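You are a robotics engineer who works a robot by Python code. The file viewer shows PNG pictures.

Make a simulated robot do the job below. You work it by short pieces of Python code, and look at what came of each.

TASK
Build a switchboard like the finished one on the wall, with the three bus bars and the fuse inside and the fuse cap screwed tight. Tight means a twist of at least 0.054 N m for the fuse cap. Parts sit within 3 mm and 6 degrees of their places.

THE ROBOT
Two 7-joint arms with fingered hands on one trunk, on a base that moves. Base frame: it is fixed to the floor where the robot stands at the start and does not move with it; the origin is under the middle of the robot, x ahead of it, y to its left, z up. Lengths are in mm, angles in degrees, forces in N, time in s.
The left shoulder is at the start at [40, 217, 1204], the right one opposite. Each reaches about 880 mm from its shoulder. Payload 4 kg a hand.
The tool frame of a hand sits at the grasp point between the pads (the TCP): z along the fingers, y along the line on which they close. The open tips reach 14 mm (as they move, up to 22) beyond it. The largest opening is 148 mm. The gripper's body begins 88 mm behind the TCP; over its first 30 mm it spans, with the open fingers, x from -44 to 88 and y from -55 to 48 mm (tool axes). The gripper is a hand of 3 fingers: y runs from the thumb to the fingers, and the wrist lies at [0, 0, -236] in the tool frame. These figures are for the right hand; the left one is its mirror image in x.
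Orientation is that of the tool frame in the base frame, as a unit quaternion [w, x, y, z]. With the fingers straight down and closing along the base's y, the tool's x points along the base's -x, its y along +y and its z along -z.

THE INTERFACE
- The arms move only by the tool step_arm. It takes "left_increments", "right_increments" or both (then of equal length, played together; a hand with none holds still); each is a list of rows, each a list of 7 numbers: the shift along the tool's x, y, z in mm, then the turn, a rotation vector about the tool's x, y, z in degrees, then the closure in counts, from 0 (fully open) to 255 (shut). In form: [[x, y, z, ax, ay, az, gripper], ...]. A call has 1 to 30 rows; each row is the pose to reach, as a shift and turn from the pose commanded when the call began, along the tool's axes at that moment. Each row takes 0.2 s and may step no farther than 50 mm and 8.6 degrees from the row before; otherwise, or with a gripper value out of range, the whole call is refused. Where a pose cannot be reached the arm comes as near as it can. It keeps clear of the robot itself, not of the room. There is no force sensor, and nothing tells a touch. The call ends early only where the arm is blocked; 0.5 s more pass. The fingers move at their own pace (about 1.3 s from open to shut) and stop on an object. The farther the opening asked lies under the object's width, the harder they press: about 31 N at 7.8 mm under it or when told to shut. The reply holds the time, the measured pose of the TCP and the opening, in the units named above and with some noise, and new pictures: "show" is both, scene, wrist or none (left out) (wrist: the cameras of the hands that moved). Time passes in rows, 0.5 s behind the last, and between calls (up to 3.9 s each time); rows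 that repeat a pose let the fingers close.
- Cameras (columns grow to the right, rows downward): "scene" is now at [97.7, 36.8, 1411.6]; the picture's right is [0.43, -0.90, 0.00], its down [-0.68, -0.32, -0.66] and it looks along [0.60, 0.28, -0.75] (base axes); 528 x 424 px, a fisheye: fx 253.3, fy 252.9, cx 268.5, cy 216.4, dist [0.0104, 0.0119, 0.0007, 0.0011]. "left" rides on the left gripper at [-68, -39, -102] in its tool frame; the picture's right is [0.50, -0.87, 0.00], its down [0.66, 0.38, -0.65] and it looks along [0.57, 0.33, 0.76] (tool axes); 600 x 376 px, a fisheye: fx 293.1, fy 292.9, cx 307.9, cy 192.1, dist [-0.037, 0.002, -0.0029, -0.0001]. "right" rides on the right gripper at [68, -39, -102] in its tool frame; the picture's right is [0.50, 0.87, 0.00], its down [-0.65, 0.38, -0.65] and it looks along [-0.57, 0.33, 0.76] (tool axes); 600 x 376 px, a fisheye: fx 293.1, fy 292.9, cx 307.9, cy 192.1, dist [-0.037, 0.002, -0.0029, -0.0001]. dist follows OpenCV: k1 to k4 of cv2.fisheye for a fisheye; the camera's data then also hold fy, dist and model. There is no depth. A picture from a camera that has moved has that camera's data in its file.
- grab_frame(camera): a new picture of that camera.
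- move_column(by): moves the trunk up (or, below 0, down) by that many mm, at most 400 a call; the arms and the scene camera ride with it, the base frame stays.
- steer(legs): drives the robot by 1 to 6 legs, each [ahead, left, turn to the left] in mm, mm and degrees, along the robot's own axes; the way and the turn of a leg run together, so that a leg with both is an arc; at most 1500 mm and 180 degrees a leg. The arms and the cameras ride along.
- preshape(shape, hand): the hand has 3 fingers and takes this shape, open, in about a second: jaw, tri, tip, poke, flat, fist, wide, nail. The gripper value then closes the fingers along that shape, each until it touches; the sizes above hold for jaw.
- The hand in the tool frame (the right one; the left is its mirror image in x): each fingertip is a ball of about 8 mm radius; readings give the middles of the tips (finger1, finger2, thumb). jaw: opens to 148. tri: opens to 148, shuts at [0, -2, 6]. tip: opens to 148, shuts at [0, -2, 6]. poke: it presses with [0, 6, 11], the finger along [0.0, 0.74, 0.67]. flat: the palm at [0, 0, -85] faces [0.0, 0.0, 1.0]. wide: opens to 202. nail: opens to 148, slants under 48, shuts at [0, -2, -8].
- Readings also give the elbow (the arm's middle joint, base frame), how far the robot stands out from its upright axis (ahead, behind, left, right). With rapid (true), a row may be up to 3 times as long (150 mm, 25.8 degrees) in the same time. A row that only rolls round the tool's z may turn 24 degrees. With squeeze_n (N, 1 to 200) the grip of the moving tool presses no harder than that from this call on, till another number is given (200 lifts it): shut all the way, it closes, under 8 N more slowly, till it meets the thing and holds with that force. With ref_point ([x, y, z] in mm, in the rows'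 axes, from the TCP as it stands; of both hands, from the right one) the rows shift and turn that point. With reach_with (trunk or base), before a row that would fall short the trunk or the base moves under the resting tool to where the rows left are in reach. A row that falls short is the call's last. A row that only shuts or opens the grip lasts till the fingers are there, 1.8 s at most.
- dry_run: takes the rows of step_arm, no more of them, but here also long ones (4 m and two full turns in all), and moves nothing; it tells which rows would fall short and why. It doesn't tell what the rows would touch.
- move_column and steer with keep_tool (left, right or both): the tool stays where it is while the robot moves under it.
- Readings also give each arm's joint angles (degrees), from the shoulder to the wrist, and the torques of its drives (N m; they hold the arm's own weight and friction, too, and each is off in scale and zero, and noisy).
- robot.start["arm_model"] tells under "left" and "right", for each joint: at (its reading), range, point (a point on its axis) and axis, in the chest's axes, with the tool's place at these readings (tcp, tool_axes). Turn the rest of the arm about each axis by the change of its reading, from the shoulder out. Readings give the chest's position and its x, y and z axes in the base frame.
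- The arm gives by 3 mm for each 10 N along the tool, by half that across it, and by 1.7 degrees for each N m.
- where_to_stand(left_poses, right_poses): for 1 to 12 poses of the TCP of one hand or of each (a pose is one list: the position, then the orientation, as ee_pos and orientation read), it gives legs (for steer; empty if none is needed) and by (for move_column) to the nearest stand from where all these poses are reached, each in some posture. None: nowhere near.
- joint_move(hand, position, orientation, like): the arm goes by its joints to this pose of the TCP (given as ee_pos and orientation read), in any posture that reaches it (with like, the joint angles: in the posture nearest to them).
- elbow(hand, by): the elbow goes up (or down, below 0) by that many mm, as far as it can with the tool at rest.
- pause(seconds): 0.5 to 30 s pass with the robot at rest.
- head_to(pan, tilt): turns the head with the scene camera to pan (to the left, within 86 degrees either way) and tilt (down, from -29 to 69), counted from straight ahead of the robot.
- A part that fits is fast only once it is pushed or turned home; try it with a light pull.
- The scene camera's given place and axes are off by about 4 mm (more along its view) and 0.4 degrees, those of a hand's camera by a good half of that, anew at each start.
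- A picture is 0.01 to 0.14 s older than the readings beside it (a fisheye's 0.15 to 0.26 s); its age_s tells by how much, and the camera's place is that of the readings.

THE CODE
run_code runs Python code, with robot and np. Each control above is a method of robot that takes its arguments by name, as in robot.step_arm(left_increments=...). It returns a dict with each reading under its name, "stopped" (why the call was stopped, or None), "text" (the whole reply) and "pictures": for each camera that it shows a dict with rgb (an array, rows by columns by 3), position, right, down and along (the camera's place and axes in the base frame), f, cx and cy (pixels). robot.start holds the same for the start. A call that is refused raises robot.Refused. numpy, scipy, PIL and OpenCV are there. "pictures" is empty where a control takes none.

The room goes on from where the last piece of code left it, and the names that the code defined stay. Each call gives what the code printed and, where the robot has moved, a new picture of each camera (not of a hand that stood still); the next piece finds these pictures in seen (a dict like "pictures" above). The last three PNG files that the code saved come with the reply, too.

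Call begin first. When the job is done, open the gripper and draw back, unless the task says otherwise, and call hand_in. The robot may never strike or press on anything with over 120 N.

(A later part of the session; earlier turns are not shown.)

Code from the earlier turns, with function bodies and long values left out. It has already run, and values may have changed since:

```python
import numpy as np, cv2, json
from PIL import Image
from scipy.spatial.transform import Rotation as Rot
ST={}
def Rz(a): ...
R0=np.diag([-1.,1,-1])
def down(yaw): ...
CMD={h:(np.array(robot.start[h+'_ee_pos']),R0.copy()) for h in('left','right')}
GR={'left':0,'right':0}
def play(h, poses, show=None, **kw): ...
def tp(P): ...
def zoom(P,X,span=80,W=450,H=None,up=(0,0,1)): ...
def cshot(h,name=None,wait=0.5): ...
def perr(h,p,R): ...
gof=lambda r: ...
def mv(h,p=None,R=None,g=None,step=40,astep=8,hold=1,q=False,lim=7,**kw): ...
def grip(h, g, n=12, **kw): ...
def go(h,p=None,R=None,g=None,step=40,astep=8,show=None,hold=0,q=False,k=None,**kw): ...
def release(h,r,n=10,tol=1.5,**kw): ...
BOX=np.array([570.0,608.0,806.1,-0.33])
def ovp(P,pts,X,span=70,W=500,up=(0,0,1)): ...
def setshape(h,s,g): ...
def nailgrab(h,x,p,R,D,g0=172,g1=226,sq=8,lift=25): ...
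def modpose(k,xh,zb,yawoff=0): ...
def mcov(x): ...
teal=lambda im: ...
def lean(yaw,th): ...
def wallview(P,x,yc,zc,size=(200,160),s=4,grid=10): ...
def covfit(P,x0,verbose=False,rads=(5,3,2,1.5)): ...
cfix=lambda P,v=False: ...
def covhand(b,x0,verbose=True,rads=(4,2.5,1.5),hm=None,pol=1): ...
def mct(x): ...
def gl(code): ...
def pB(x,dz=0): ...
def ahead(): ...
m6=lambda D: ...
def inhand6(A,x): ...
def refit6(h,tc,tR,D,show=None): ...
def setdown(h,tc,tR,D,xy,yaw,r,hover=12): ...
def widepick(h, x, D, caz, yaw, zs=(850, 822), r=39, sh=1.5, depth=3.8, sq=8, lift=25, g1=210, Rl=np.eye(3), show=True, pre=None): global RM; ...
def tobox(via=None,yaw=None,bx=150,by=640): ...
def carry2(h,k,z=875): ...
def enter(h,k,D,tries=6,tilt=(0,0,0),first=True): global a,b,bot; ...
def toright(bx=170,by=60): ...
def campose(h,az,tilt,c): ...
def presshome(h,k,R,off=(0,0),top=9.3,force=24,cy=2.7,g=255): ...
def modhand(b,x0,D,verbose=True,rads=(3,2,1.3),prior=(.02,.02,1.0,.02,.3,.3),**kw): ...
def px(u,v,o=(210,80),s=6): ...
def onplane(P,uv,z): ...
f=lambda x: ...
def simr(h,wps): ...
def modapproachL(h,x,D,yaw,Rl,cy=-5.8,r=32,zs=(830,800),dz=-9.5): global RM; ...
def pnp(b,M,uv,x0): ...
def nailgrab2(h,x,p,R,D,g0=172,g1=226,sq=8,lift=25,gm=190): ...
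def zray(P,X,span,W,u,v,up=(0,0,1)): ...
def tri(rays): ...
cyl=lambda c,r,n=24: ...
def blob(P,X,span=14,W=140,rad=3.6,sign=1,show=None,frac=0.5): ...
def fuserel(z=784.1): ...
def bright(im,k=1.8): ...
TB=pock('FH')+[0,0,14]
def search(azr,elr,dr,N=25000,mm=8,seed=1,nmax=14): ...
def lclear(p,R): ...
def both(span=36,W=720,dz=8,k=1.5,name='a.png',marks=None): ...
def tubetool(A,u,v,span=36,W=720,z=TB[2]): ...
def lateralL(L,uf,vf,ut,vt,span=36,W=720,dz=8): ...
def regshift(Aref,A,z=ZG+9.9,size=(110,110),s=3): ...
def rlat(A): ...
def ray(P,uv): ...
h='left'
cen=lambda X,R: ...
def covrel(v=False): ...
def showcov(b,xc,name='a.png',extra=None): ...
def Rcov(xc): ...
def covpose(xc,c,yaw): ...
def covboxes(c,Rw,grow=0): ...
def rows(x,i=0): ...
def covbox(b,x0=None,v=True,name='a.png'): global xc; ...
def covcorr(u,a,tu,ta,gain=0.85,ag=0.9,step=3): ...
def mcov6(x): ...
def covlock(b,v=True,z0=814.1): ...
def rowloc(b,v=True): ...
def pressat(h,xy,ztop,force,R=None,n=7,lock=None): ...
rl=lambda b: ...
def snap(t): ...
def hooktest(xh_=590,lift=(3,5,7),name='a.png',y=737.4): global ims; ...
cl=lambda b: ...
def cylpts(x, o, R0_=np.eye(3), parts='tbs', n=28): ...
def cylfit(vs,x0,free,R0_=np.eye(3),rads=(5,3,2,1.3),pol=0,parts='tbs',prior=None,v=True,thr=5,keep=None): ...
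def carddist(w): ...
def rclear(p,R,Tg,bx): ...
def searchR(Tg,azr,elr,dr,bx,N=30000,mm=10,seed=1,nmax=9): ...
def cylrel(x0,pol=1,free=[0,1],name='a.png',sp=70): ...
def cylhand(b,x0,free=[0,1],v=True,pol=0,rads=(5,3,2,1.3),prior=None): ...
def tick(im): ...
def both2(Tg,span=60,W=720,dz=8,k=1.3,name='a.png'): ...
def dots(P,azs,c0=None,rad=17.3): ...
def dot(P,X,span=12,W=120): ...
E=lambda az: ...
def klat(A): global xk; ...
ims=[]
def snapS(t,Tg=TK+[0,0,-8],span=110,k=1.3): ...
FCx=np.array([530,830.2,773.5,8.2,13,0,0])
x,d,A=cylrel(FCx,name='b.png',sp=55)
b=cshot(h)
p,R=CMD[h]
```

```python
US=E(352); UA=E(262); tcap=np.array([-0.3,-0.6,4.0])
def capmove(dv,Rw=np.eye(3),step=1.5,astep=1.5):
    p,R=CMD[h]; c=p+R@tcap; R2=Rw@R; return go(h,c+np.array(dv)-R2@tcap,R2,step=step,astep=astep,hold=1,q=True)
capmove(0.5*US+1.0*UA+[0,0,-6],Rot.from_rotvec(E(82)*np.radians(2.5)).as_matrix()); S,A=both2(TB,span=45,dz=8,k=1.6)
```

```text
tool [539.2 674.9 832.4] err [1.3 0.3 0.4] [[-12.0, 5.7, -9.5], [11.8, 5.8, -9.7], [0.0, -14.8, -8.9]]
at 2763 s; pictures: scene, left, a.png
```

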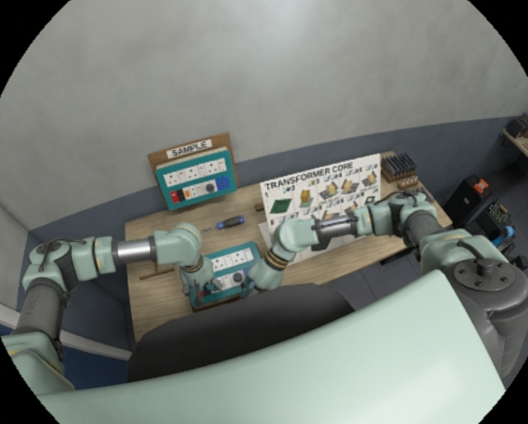

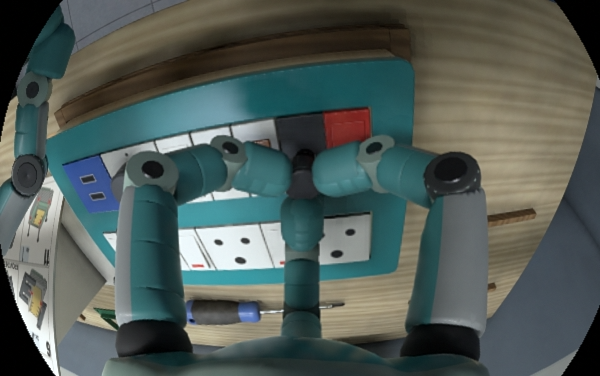

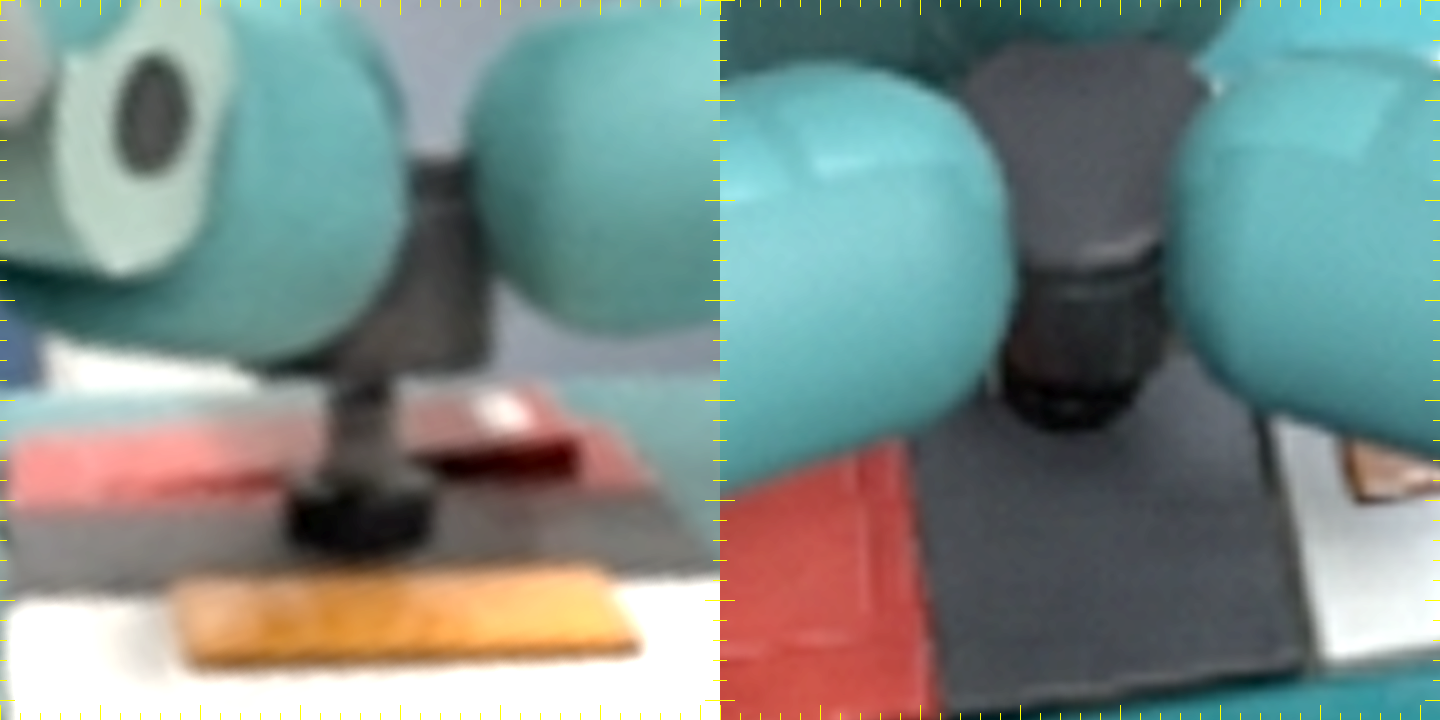

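```python
def boxest(A): 
    x1=rowloc(A,False); x2=covlock(A,False,z0=813.8); f=lambda x:np.array(x[:2])+(Rz(x[3])@[-33,67.5,0])[:2]; return np.r_[(f(x1)+f(x2))/2,0]
o,w=zray(A,TB,45,720,349,400); Xt=o+w*(817.5-o[2])/w[2]; o,w=zray(A,TB,45,720,367,130); p,R=A['tool']; Xc=o+w*(p[2]+9-o[2])/w[2]
LATL=np.array([0.5,-0.866,0]); TOFF=(Xt-boxest(A))*[1,1,0]; CLAT=(R.T@(Xc-p))@LATL; print(Xt,Xc,TOFF,CLAT,R@LATL)
def caplat(A):
    p,R=A['tool']; X=boxest(A)+TOFF+[0,0,819.8]; e=CLAT-(R.T@(X-p))@LATL; print('cap-tube lateral %.2f'%e,'tool z %.1f'%p[2]); return e,R@LATL*[1,1,0]
e,u=caplat(A); capmove(-0.85*e*u-0.2*US+[0,0,-6],step=1.3); S,A=both2(TB,span=45,dz=8,k=1.6); e,u=caplat(A)
```

```text
[535.9 676.6 817.5] [538.7 675.  841.3] [-3.   0.7  0. ] 0.0670684598949913 [ 0.1  1.  -0. ]
cap-tube lateral -1.15 tool z 832.3
tool [538.6 676.8 826.2] err [0.8 1.2 0.2] [[-12.0, 5.7, -9.5], [11.7, 6.4, -10.8], [0.9, -13.7, -10.4]]
cap-tube lateral 0.57 tool z 826.2
at 2765 s; pictures: scene, left, a.png
```

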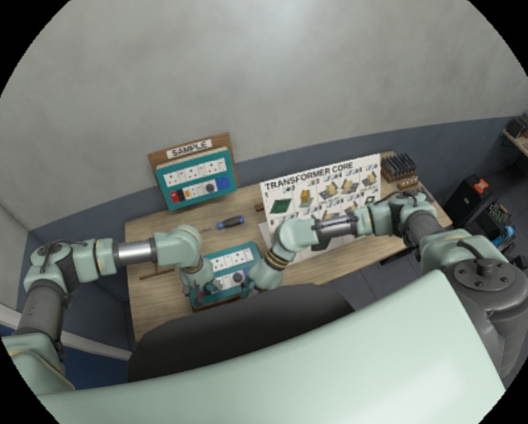

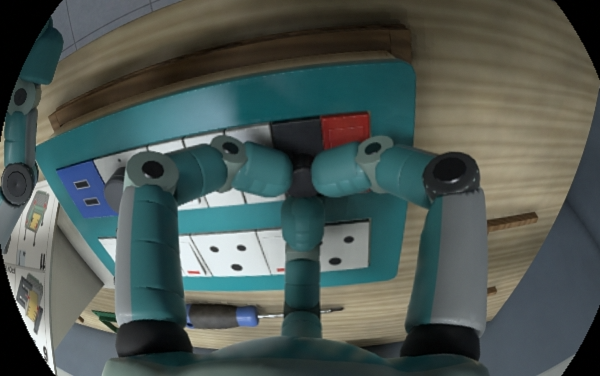

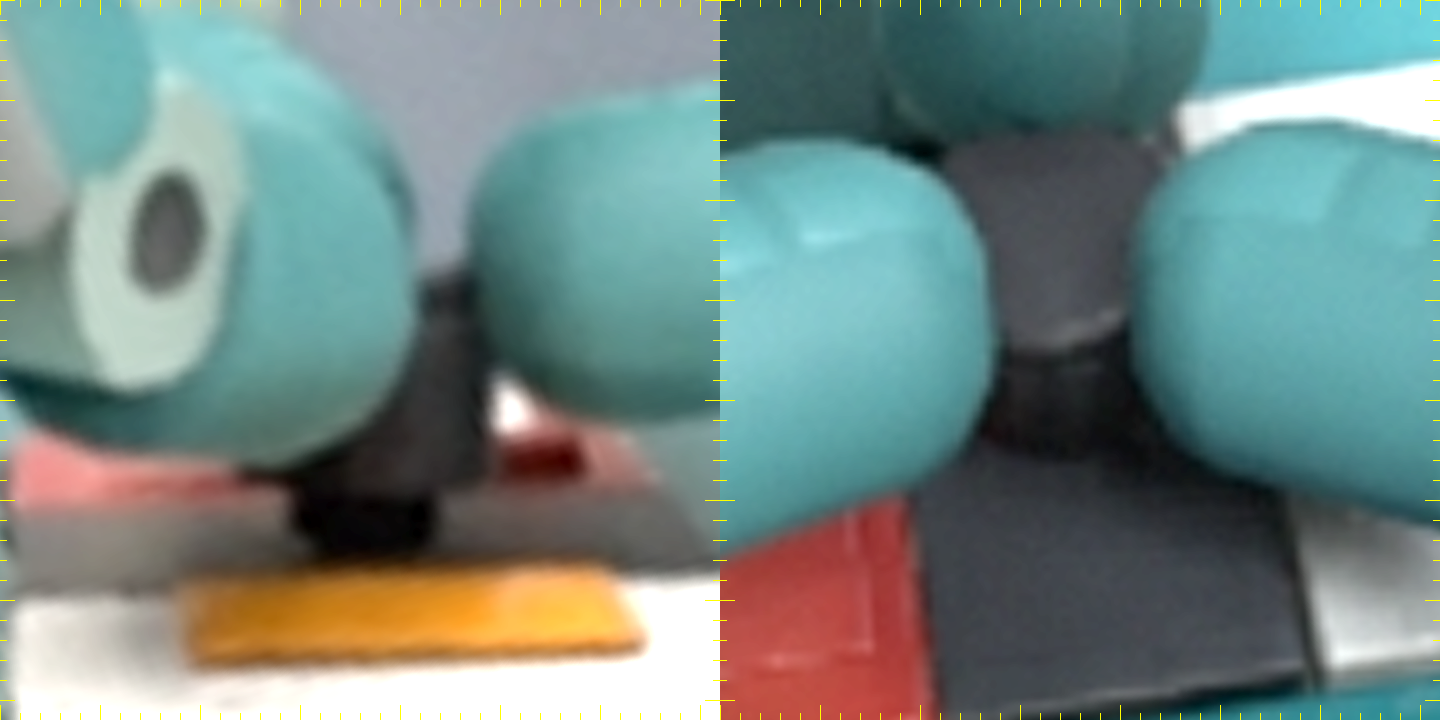

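```python
capmove(-0.75*e*u+[0,0,-2.0],step=0.7); S,A=both2(TB,span=45,dz=8,k=1.9); e,u=caplat(A)
```

```text
tool [540.3 674.8 826.3] err [ 2.6 -0.3  2.3] [[-12.0, 5.7, -9.5], [10.5, 7.2, -10.4], [0.9, -13.7, -10.4]]
cap-tube lateral -0.06 tool z 826.3
at 2767 s; pictures: scene, a.png
```

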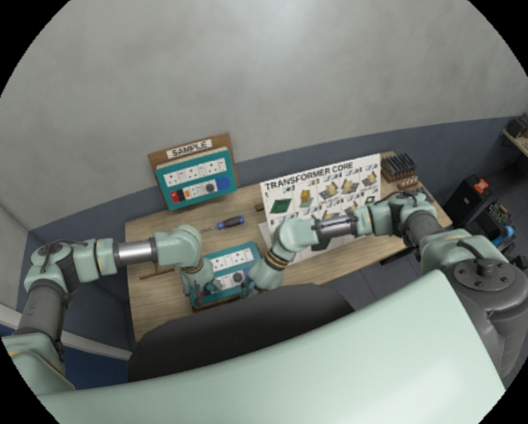

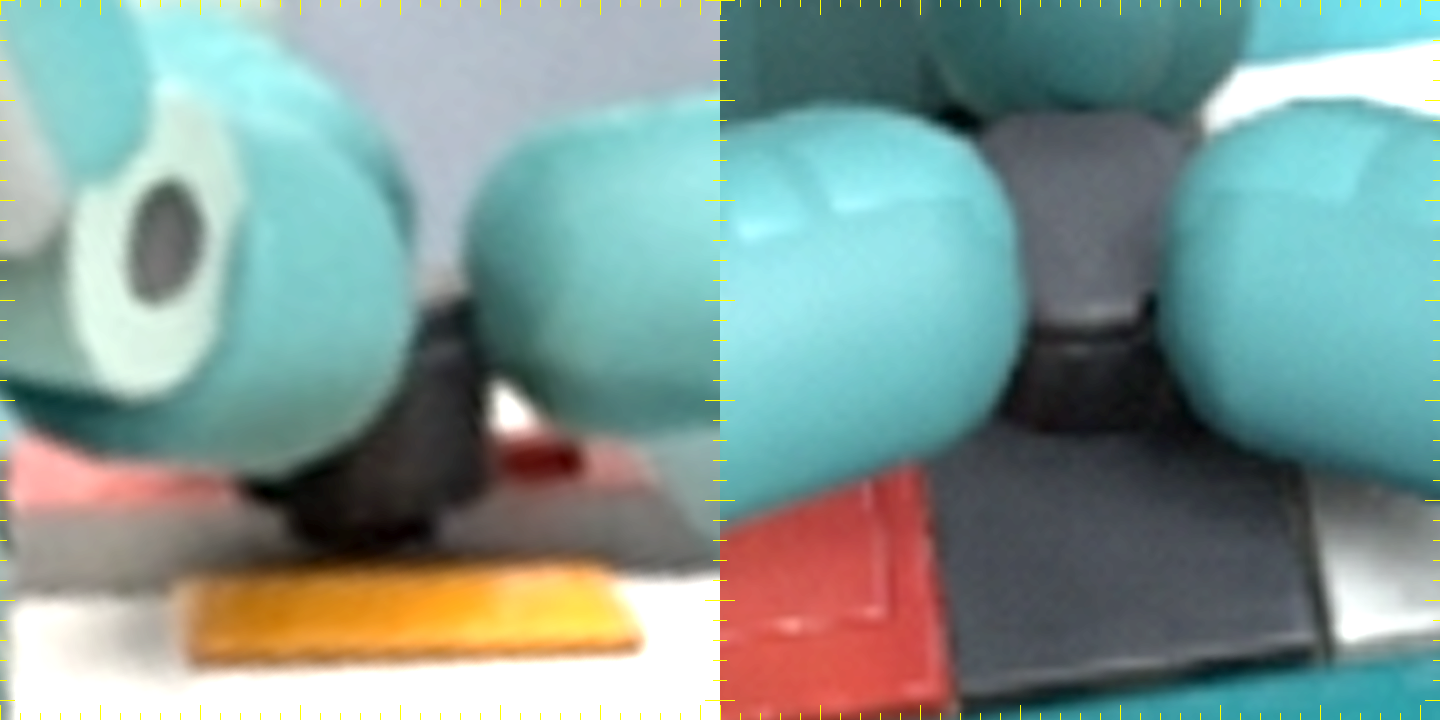

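```python
capmove([0,0,-1.6],step=0.6); S,A=both2(TB,span=45,dz=8,k=2.0); e,u=caplat(A)
```

```text
tool [539.5 676.2 824.5] err [1.7 1.1 2.1] [[-12.0, 5.7, -9.5], [10.5, 7.2, -10.4], [0.9, -13.7, -10.4]]
cap-tube lateral 0.29 tool z 824.4
at 2768 s; pictures: scene, a.png
```

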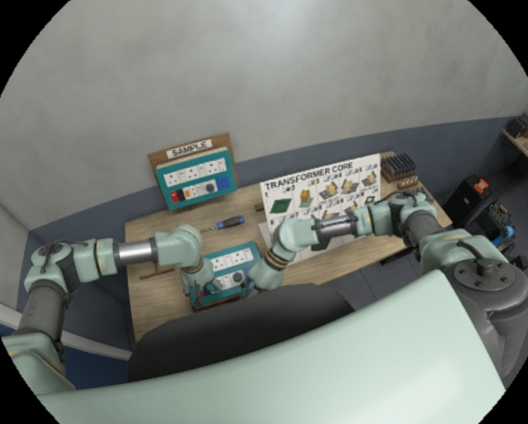

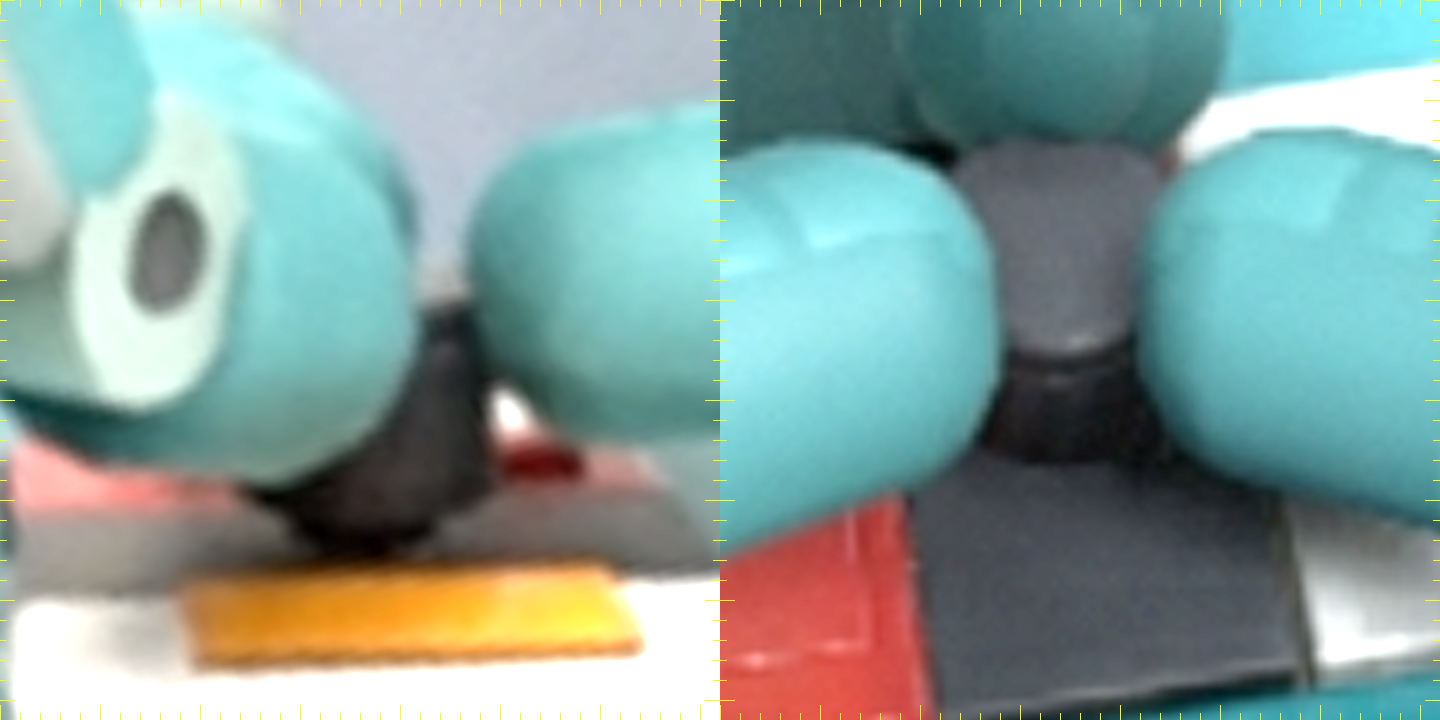

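```python
TURN=0
def hyaw(): return np.degrees(np.arctan2(*(CMD[h][1]@R0.T)[[1,0],0]))
def screw(deg,feed,astep=5):
    global TURN
    p,R=CMD[h]; c=p+R@tcap; n=int(np.ceil(abs(deg)/astep)); ps=[]
    for i in range(1,n+1):
        R2=Rz(-deg*i/n)@R; ps.append((c+[0,0,-feed*i/n]-R2@tcap,R2,GR[h]))
    r=play(h,ps+[ps[-1]]); TURN+=deg; assert not r['stopped']
def look(t='',k=2.0):
    S=cshot('right'); A=cshot(h,wait=0); x=(rowloc(A,False)+covlock(A,False,z0=813.8)-[0,0,7.7,0])/2; p=A['tool'][0]-(x[:3]-BOX[:3]); c=p+A['tool'][1]@tcap
    print(t,'turn',TURN,'j7',ST[h+'_joint angles'][6],'true tool',p.round(1),'cap-axis',(c-TB)[:2].round(1),'true-cmd',(p-CMD[h][0]).round(1),'ang err',perr(h,*CMD[h])[1].round(1),A['tips'].tolist())
    pc,Rc_=A['tool']; ims.append(np.hstack([cv2.putText(tick(bright(zoom(S,TB+[0,0,4],40,480,400),k)),'%s %d'%(t,TURN),(25,40),0,0.7,(255,255,0),2),bright(zoom(A,pc+Rc_@np.array([0,0,-2.]),32,400,400),k)])); return p,A,S
def sheet(name='a.png',cols=2):
    L=list(ims)
    while len(L)%cols: L.append(L[0]*0)
    Image.fromarray(np.vstack([np.hstack(L[i:i+cols]) for i in range(0,len(L),cols)])).save(name)
ims=[]; look(); screw(45,0.2); look(); screw(45,0.2); look(); sheet()
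```

```text
turn 0 j7 41.6 true tool [538.8 675.9 824.8] cap-axis [0.8 0.7] true-cmd [1.1 0.8 2.4] ang err [ 0.1  0.1 -0.1] [[-12.0, 5.7, -9.5], [10.5, 7.2, -10.4], [0.9, -13.7, -10.4]]
 turn 45 j7 -0.7 true tool [538.  674.9 824.6] cap-axis [0.5 0. ] true-cmd [0.8 0.  2.4] ang err [ 0.2  0.3 -0.1] [[-12.0, 5.7, -9.5], [10.2, 6.6, -9.8], [0.9, -13.7, -10.4]]
 turn 90 j7 -42.8 true tool [537.1 675.6 824.9] cap-axis [0.2 0.6] true-cmd [0.5 0.6 2.9] ang err [ 0.2  0.2 -0.2] [[-11.6, 7.1, -10.7], [10.2, 6.6, -9.8], [-0.4, -14.7, -10.2]]
at 2774 s; pictures: scene, left, a.png
```

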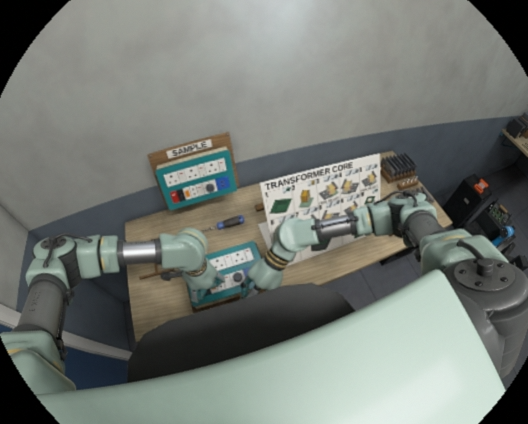

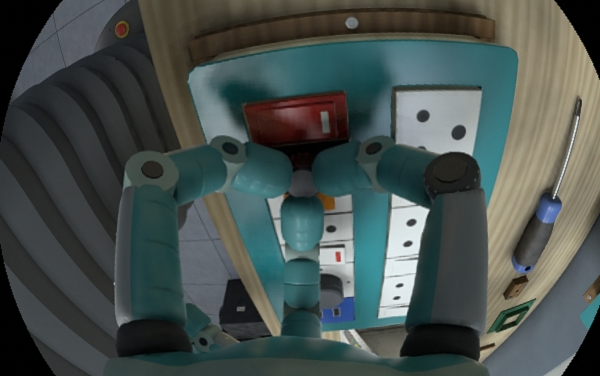

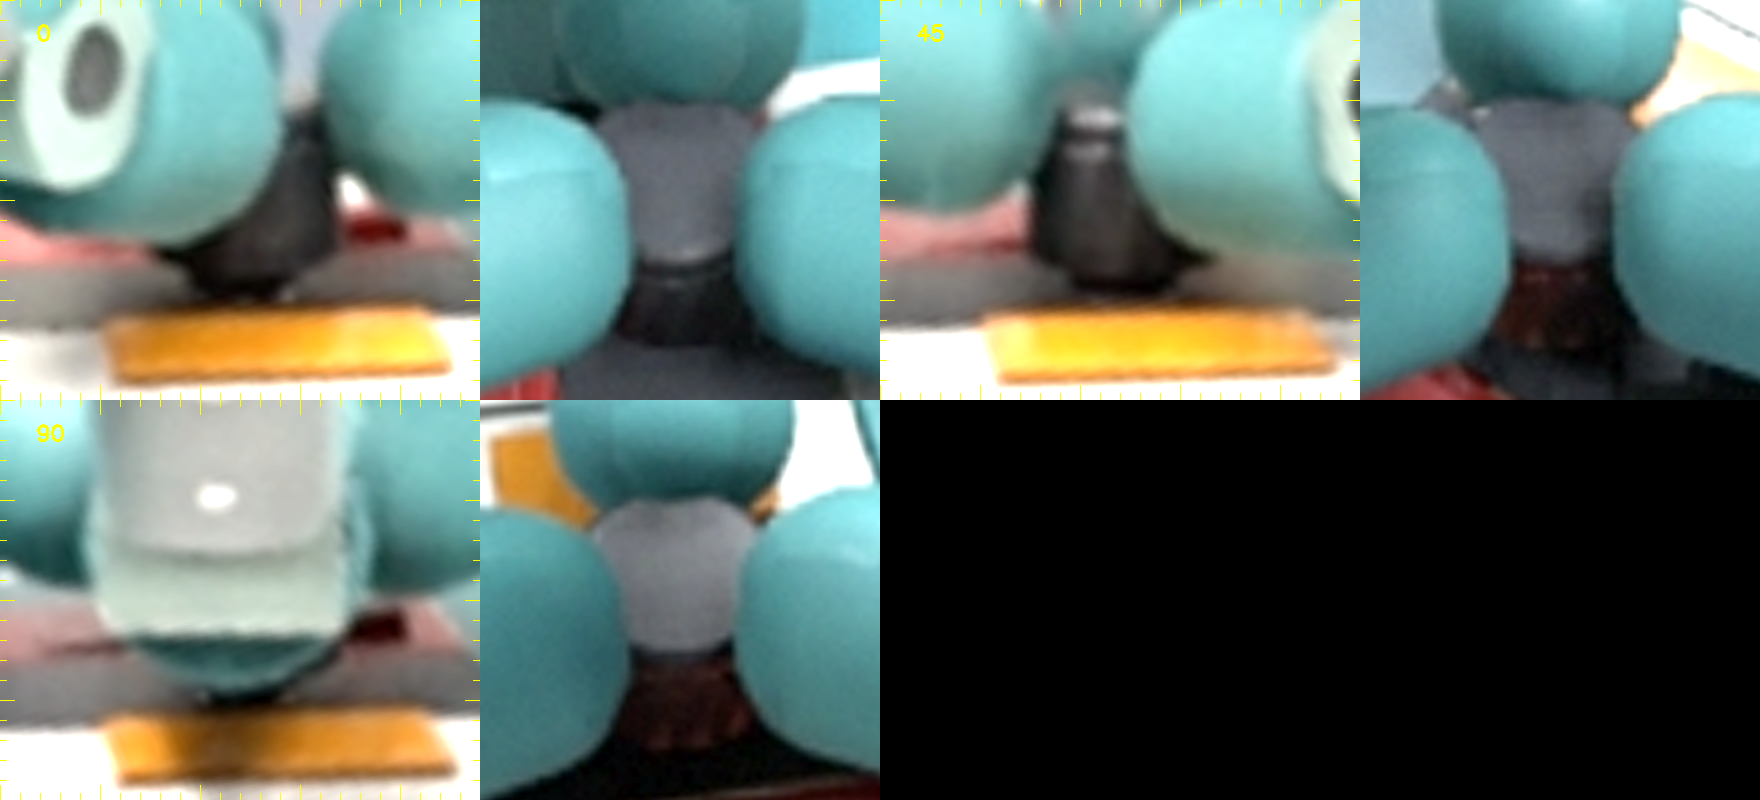

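```python
ims=[]; screw(60,0.3); look(); screw(55,0.3); look()
print(release(h,24,tol=2)); p0,R=CMD[h]; mv(h,p0+[0,0,8],step=2,q=True); mv(h,p0+[0,0,24],step=8,q=True); p,A,S=look('free'); sheet(); SC={205:S}
Image.fromarray(tick(bright(zoom(S,TB+[0,0,4],36,900,720),2))).save('b.png')
```

```text
turn 150 j7 -101.1 true tool [536.9 675.7 823.7] cap-axis [ 0.4 -0. ] true-cmd [0.7 0.  2.1] ang err [0.3 0.3 0. ] [[-11.7, 7.5, -10.8], [10.6, 6.6, -9.0], [-0.2, -14.1, -9.6]]
 turn 205 j7 -157.0 true tool [537.3 676.4 824.2] cap-axis [0.4 0.1] true-cmd [0.7 0.1 2.9] ang err [0.2 0.3 0. ] [[-12.2, 7.2, -10.6], [10.8, 6.4, -10.2], [-0.2, -14.1, -9.6]]
release [23.6 22.5 23.4] 0
True
free turn 205 j7 -155.1 true tool [537.3 675.6 846.5] cap-axis [ 0.4 -0.7] true-cmd [ 0.6 -0.7  1.1] ang err [0.2 0.3 0.1] [[-20.3, 12.0, -8.1], [19.6, 11.1, -9.1], [0.0, -23.4, -7.4]]
at 2785 s; pictures: scene, left, a.png, b.png
```

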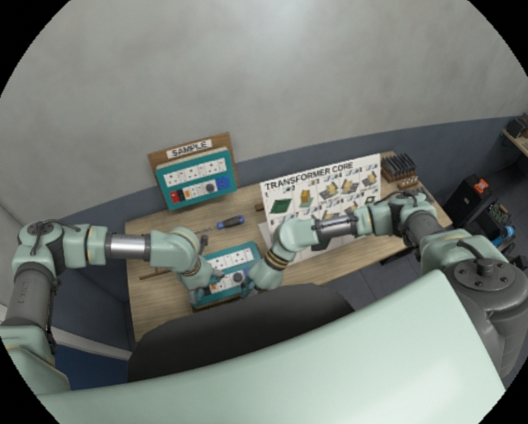

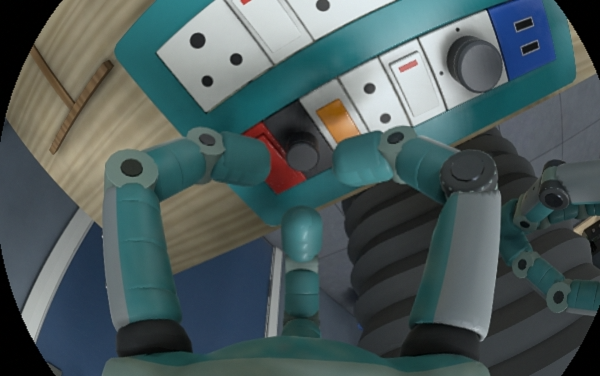

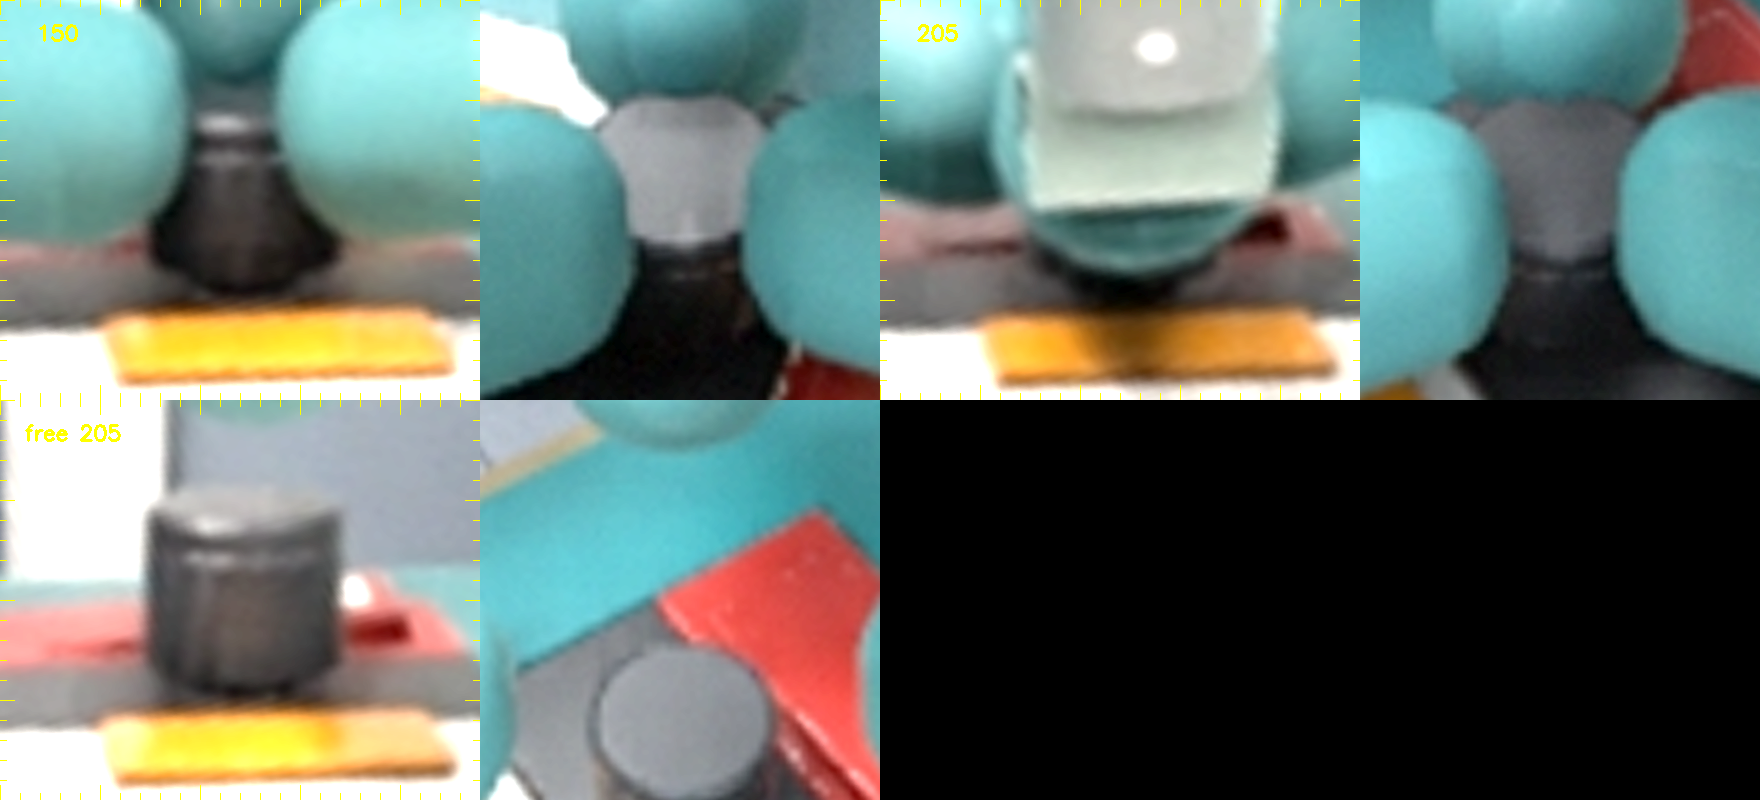

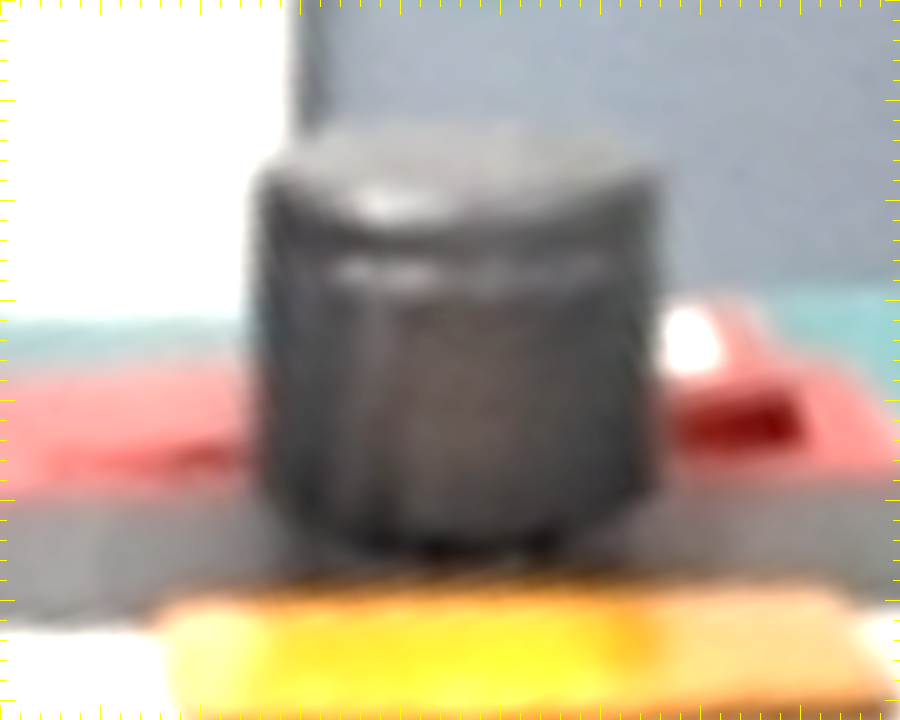

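```python
CAPXY=TB[:2]+[0.4,0.0]; tcap=np.array([0,0,4.0])
def capheight(S,Sref):
    # shift of the cap against the static modules in the side view, mm (down positive)
    Z=[np.sqrt(zoom(P,TB+[0,0,4],48,960,720).astype(np.float32)[...,0]+4) for P in (Sref,S)]; out=[]
    for (u0,u1,v0,v1) in ((290,670,140,330),(150,830,520,690)):
        m=np.zeros((720,960),np.uint8); m[v0:v1,u0:u1]=1; W=np.eye(2,3,dtype=np.float32)
        G=[cv2.GaussianBlur(z,(0,0),4) for z in Z]
        cc,W=cv2.findTransformECC(G[0],G[1],W,cv2.MOTION_TRANSLATION,(3,100,1e-6),m,1); out.append((W[0,2]/20,W[1,2]/20,cc))
    out=np.array(out); print('  cap vs ref: sideways %.2f, down %.2f mm'%tuple(out[0,:2]-out[1,:2]),'cc',out[:,2].round(2)); return out[0,1]-out[1,1]
def regrip(z,sq,yaw=-150,g1=246):
    p0,R=CMD[h]; mv(h,[CAPXY[0],CAPXY[1],845],step=8,q=True)
    y0=hyaw(); y0=y0-360 if y0>-40 else y0
    n=int(np.ceil(abs(yaw-y0)/12)); play(h,[(CMD[h][0],down(y0+(yaw-y0)*i/n),GR[h]) for i in range(1,n+1)] if n else [(CMD[h][0],down(yaw),GR[h])]); mv(h,q=True)
    for zz in (z+7,z,z):
        A=cshot(h); x=(rowloc(A,False)+covlock(A,False,z0=813.8)-[0,0,7.7,0])/2; p=A['tool'][0]-(x[:3]-BOX[:3]); e=np.r_[CAPXY,zz]-p; print('  true',p.round(1))
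        if np.abs(e).max()<0.5: break
        go(h,CMD[h][0]+e*[0.8,0.8,0.92],step=3,hold=1,q=True)
    p,R=CMD[h]; play(h,[(p,R,g) for g in list(range(GR[h]+7,g1,7))+[g1]*3],squeeze_n=sq); print('  ',grip(h,g1).round(1).tolist())
def letgo():
    print(release(h,24,tol=2)); p0,R=CMD[h]; mv(h,p0+[0,0,8],step=2,q=True); mv(h,p0+[0,0,26],step=8,q=True)
ims=[]; regrip(820.4,10); look('grip'); screw(110,0.45); look(); screw(100,0.4); look(); letgo(); p,A,S=look('free'); SC[TURN]=S; capheight(S,SC[205]); sheet()
```

```text
true [536.8 676.2 845.1]
  true [537.  674.8 827.9]
  true [539.4 675.9 821.9]
   [[-12.0, 6.9, -10.4], [11.1, 7.0, -9.8], [-0.4, -15.0, -9.4]]
grip turn 205 j7 52.1 true tool [538.3 675.4 820.5] cap-axis [ 0.9 -0.2] true-cmd [ 0.5 -0.3  0.2] ang err [-0.   0.4 -0.2] [[-12.0, 6.9, -10.4], [11.1, 7.0, -9.8], [-0.4, -15.0, -9.4]]
 turn 315 j7 -57.5 true tool [537.3 676.  820.8] cap-axis [-0.1  0.3] true-cmd [-0.5  0.3  0.9] ang err [ 0.   0.6 -0.3] [[-12.1, 6.6, -8.1], [11.1, 7.0, -9.8], [-0.4, -15.0, -9.4]]
 turn 415 j7 -155.6 true tool [537.5 675.9 819.8] cap-axis [0.2 0.3] true-cmd [-0.3  0.2  0.3] ang err [0.2 0.  0.1] [[-12.6, 5.4, -9.5], [11.1, 7.0, -9.8], [-0.4, -15.0, -9.4]]
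release [22.8 23.7 23.7] 0
True
free turn 415 j7 -153.8 true tool [538.4 675.1 845.9] cap-axis [ 1.  -0.6] true-cmd [ 0.6 -0.7  0.4] ang err [0.2 0.  0.1] [[-19.6, 11.6, -8.6], [20.8, 11.4, -8.3], [-0.5, -23.7, -8.1]]
  cap vs ref: sideways -0.24, down 0.96 mm cc [1. 1.]
at 2813 s; pictures: scene, left, a.png
```

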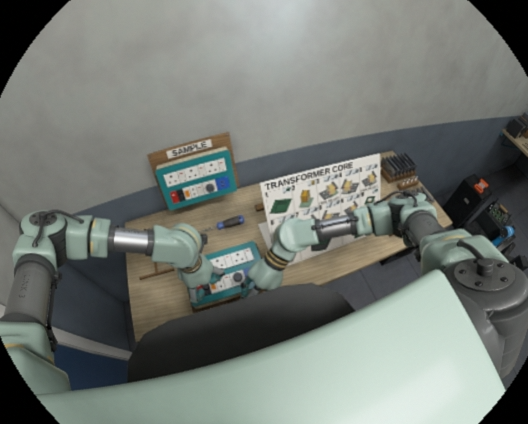

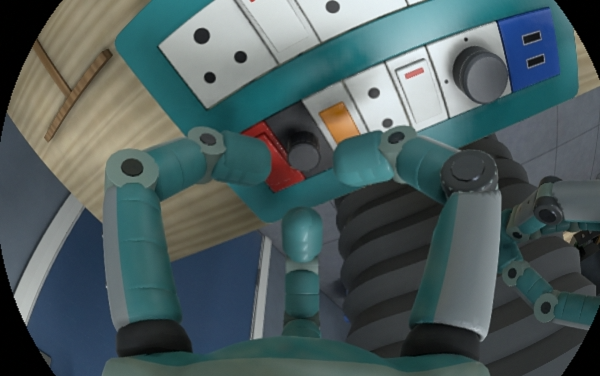

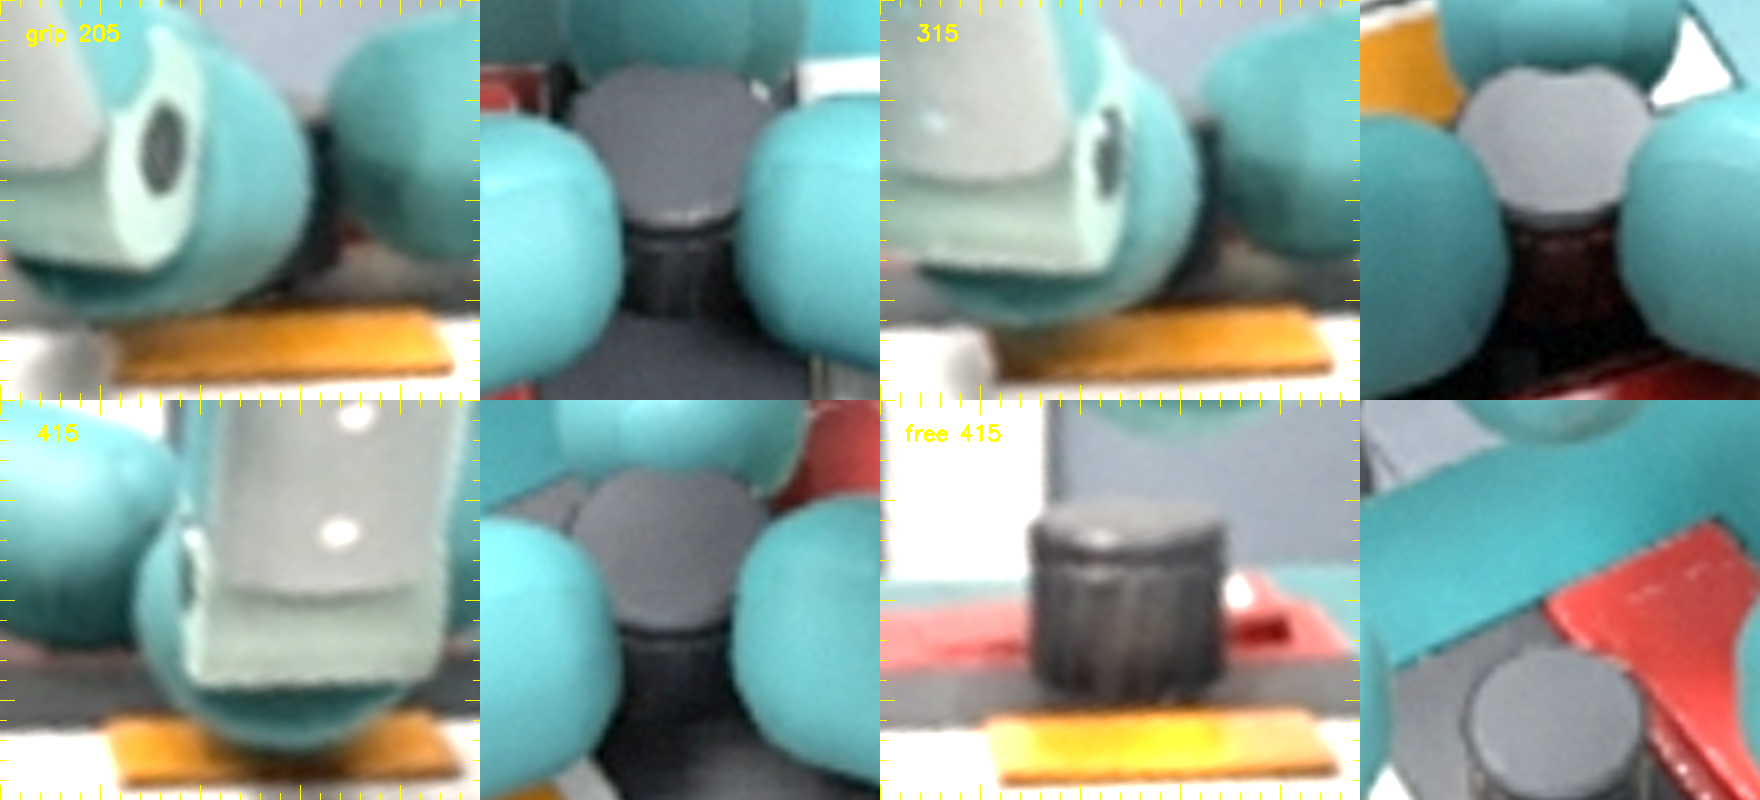

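```python
ims=[]; regrip(819.9,11); look('grip'); screw(70,0.25); look(); screw(70,0.15); look(); screw(70,0.1); look(); letgo(); p,A,S=look('free'); SC[TURN]=S; capheight(S,SC[205]); capheight(S,SC[415]); sheet()
Image.fromarray(tick(bright(zoom(S,TB+[0,0,4],36,900,720),2))).save('b.png')
```

```text
true [537.8 675.6 844.8]
  true [536.9 676.2 829. ]
  true [538.  675.6 821. ]
   [[-12.5, 7.0, -10.2], [11.5, 6.4, -10.5], [0.2, -15.0, -9.7]]
grip turn 415 j7 52.5 true tool [537.8 675.7 819.5] cap-axis [0.4 0. ] true-cmd [-0.4  0.4  0.4] ang err [-0.1  0.4 -0.1] [[-12.5, 7.0, -10.2], [11.5, 6.4, -10.5], [0.2, -15.0, -9.7]]
 turn 485 j7 -17.2 true tool [537.9 675.6 819.3] cap-axis [ 0.6 -0.1] true-cmd [-0.2  0.3  0.4] ang err [ 0.1  0.4 -0.2] [[-12.5, 7.0, -10.2], [11.5, 6.4, -10.5], [0.2, -15.0, -9.7]]
 turn 555 j7 -86.3 true tool [537.3 675.3 819.1] cap-axis [-0.  -0.3] true-cmd [-0.8  0.   0.3] ang err [ 0.2  0.3 -0.1] [[-12.5, 7.0, -10.2], [11.5, 6.4, -10.5], [0.2, -15.0, -9.7]]
 turn 625 j7 -156.0 true tool [538.  675.3 819.6] cap-axis [ 0.6 -0.3] true-cmd [-0.1  0.   0.9] ang err [0.2 0.6 0.1] [[-11.0, 7.3, -10.0], [11.5, 6.4, -10.5], [0.2, -15.0, -9.7]]
release [22.9 25.1 24.1] 0
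True
free turn 625 j7 -154.2 true tool [538.  674.6 845.7] cap-axis [ 0.6 -1. ] true-cmd [-0.2 -0.6  1. ] ang err [-0.1  0.5  0.2] [[-21.4, 11.8, -8.4], [21.5, 12.9, -7.5], [0.4, -24.1, -7.8]]
  cap vs ref: sideways -0.27, down 1.85 mm cc [1. 1.]
  cap vs ref: sideways -0.05, down 0.84 mm cc [1. 1.]
at 2843 s; pictures: scene, a.png, b.png
```

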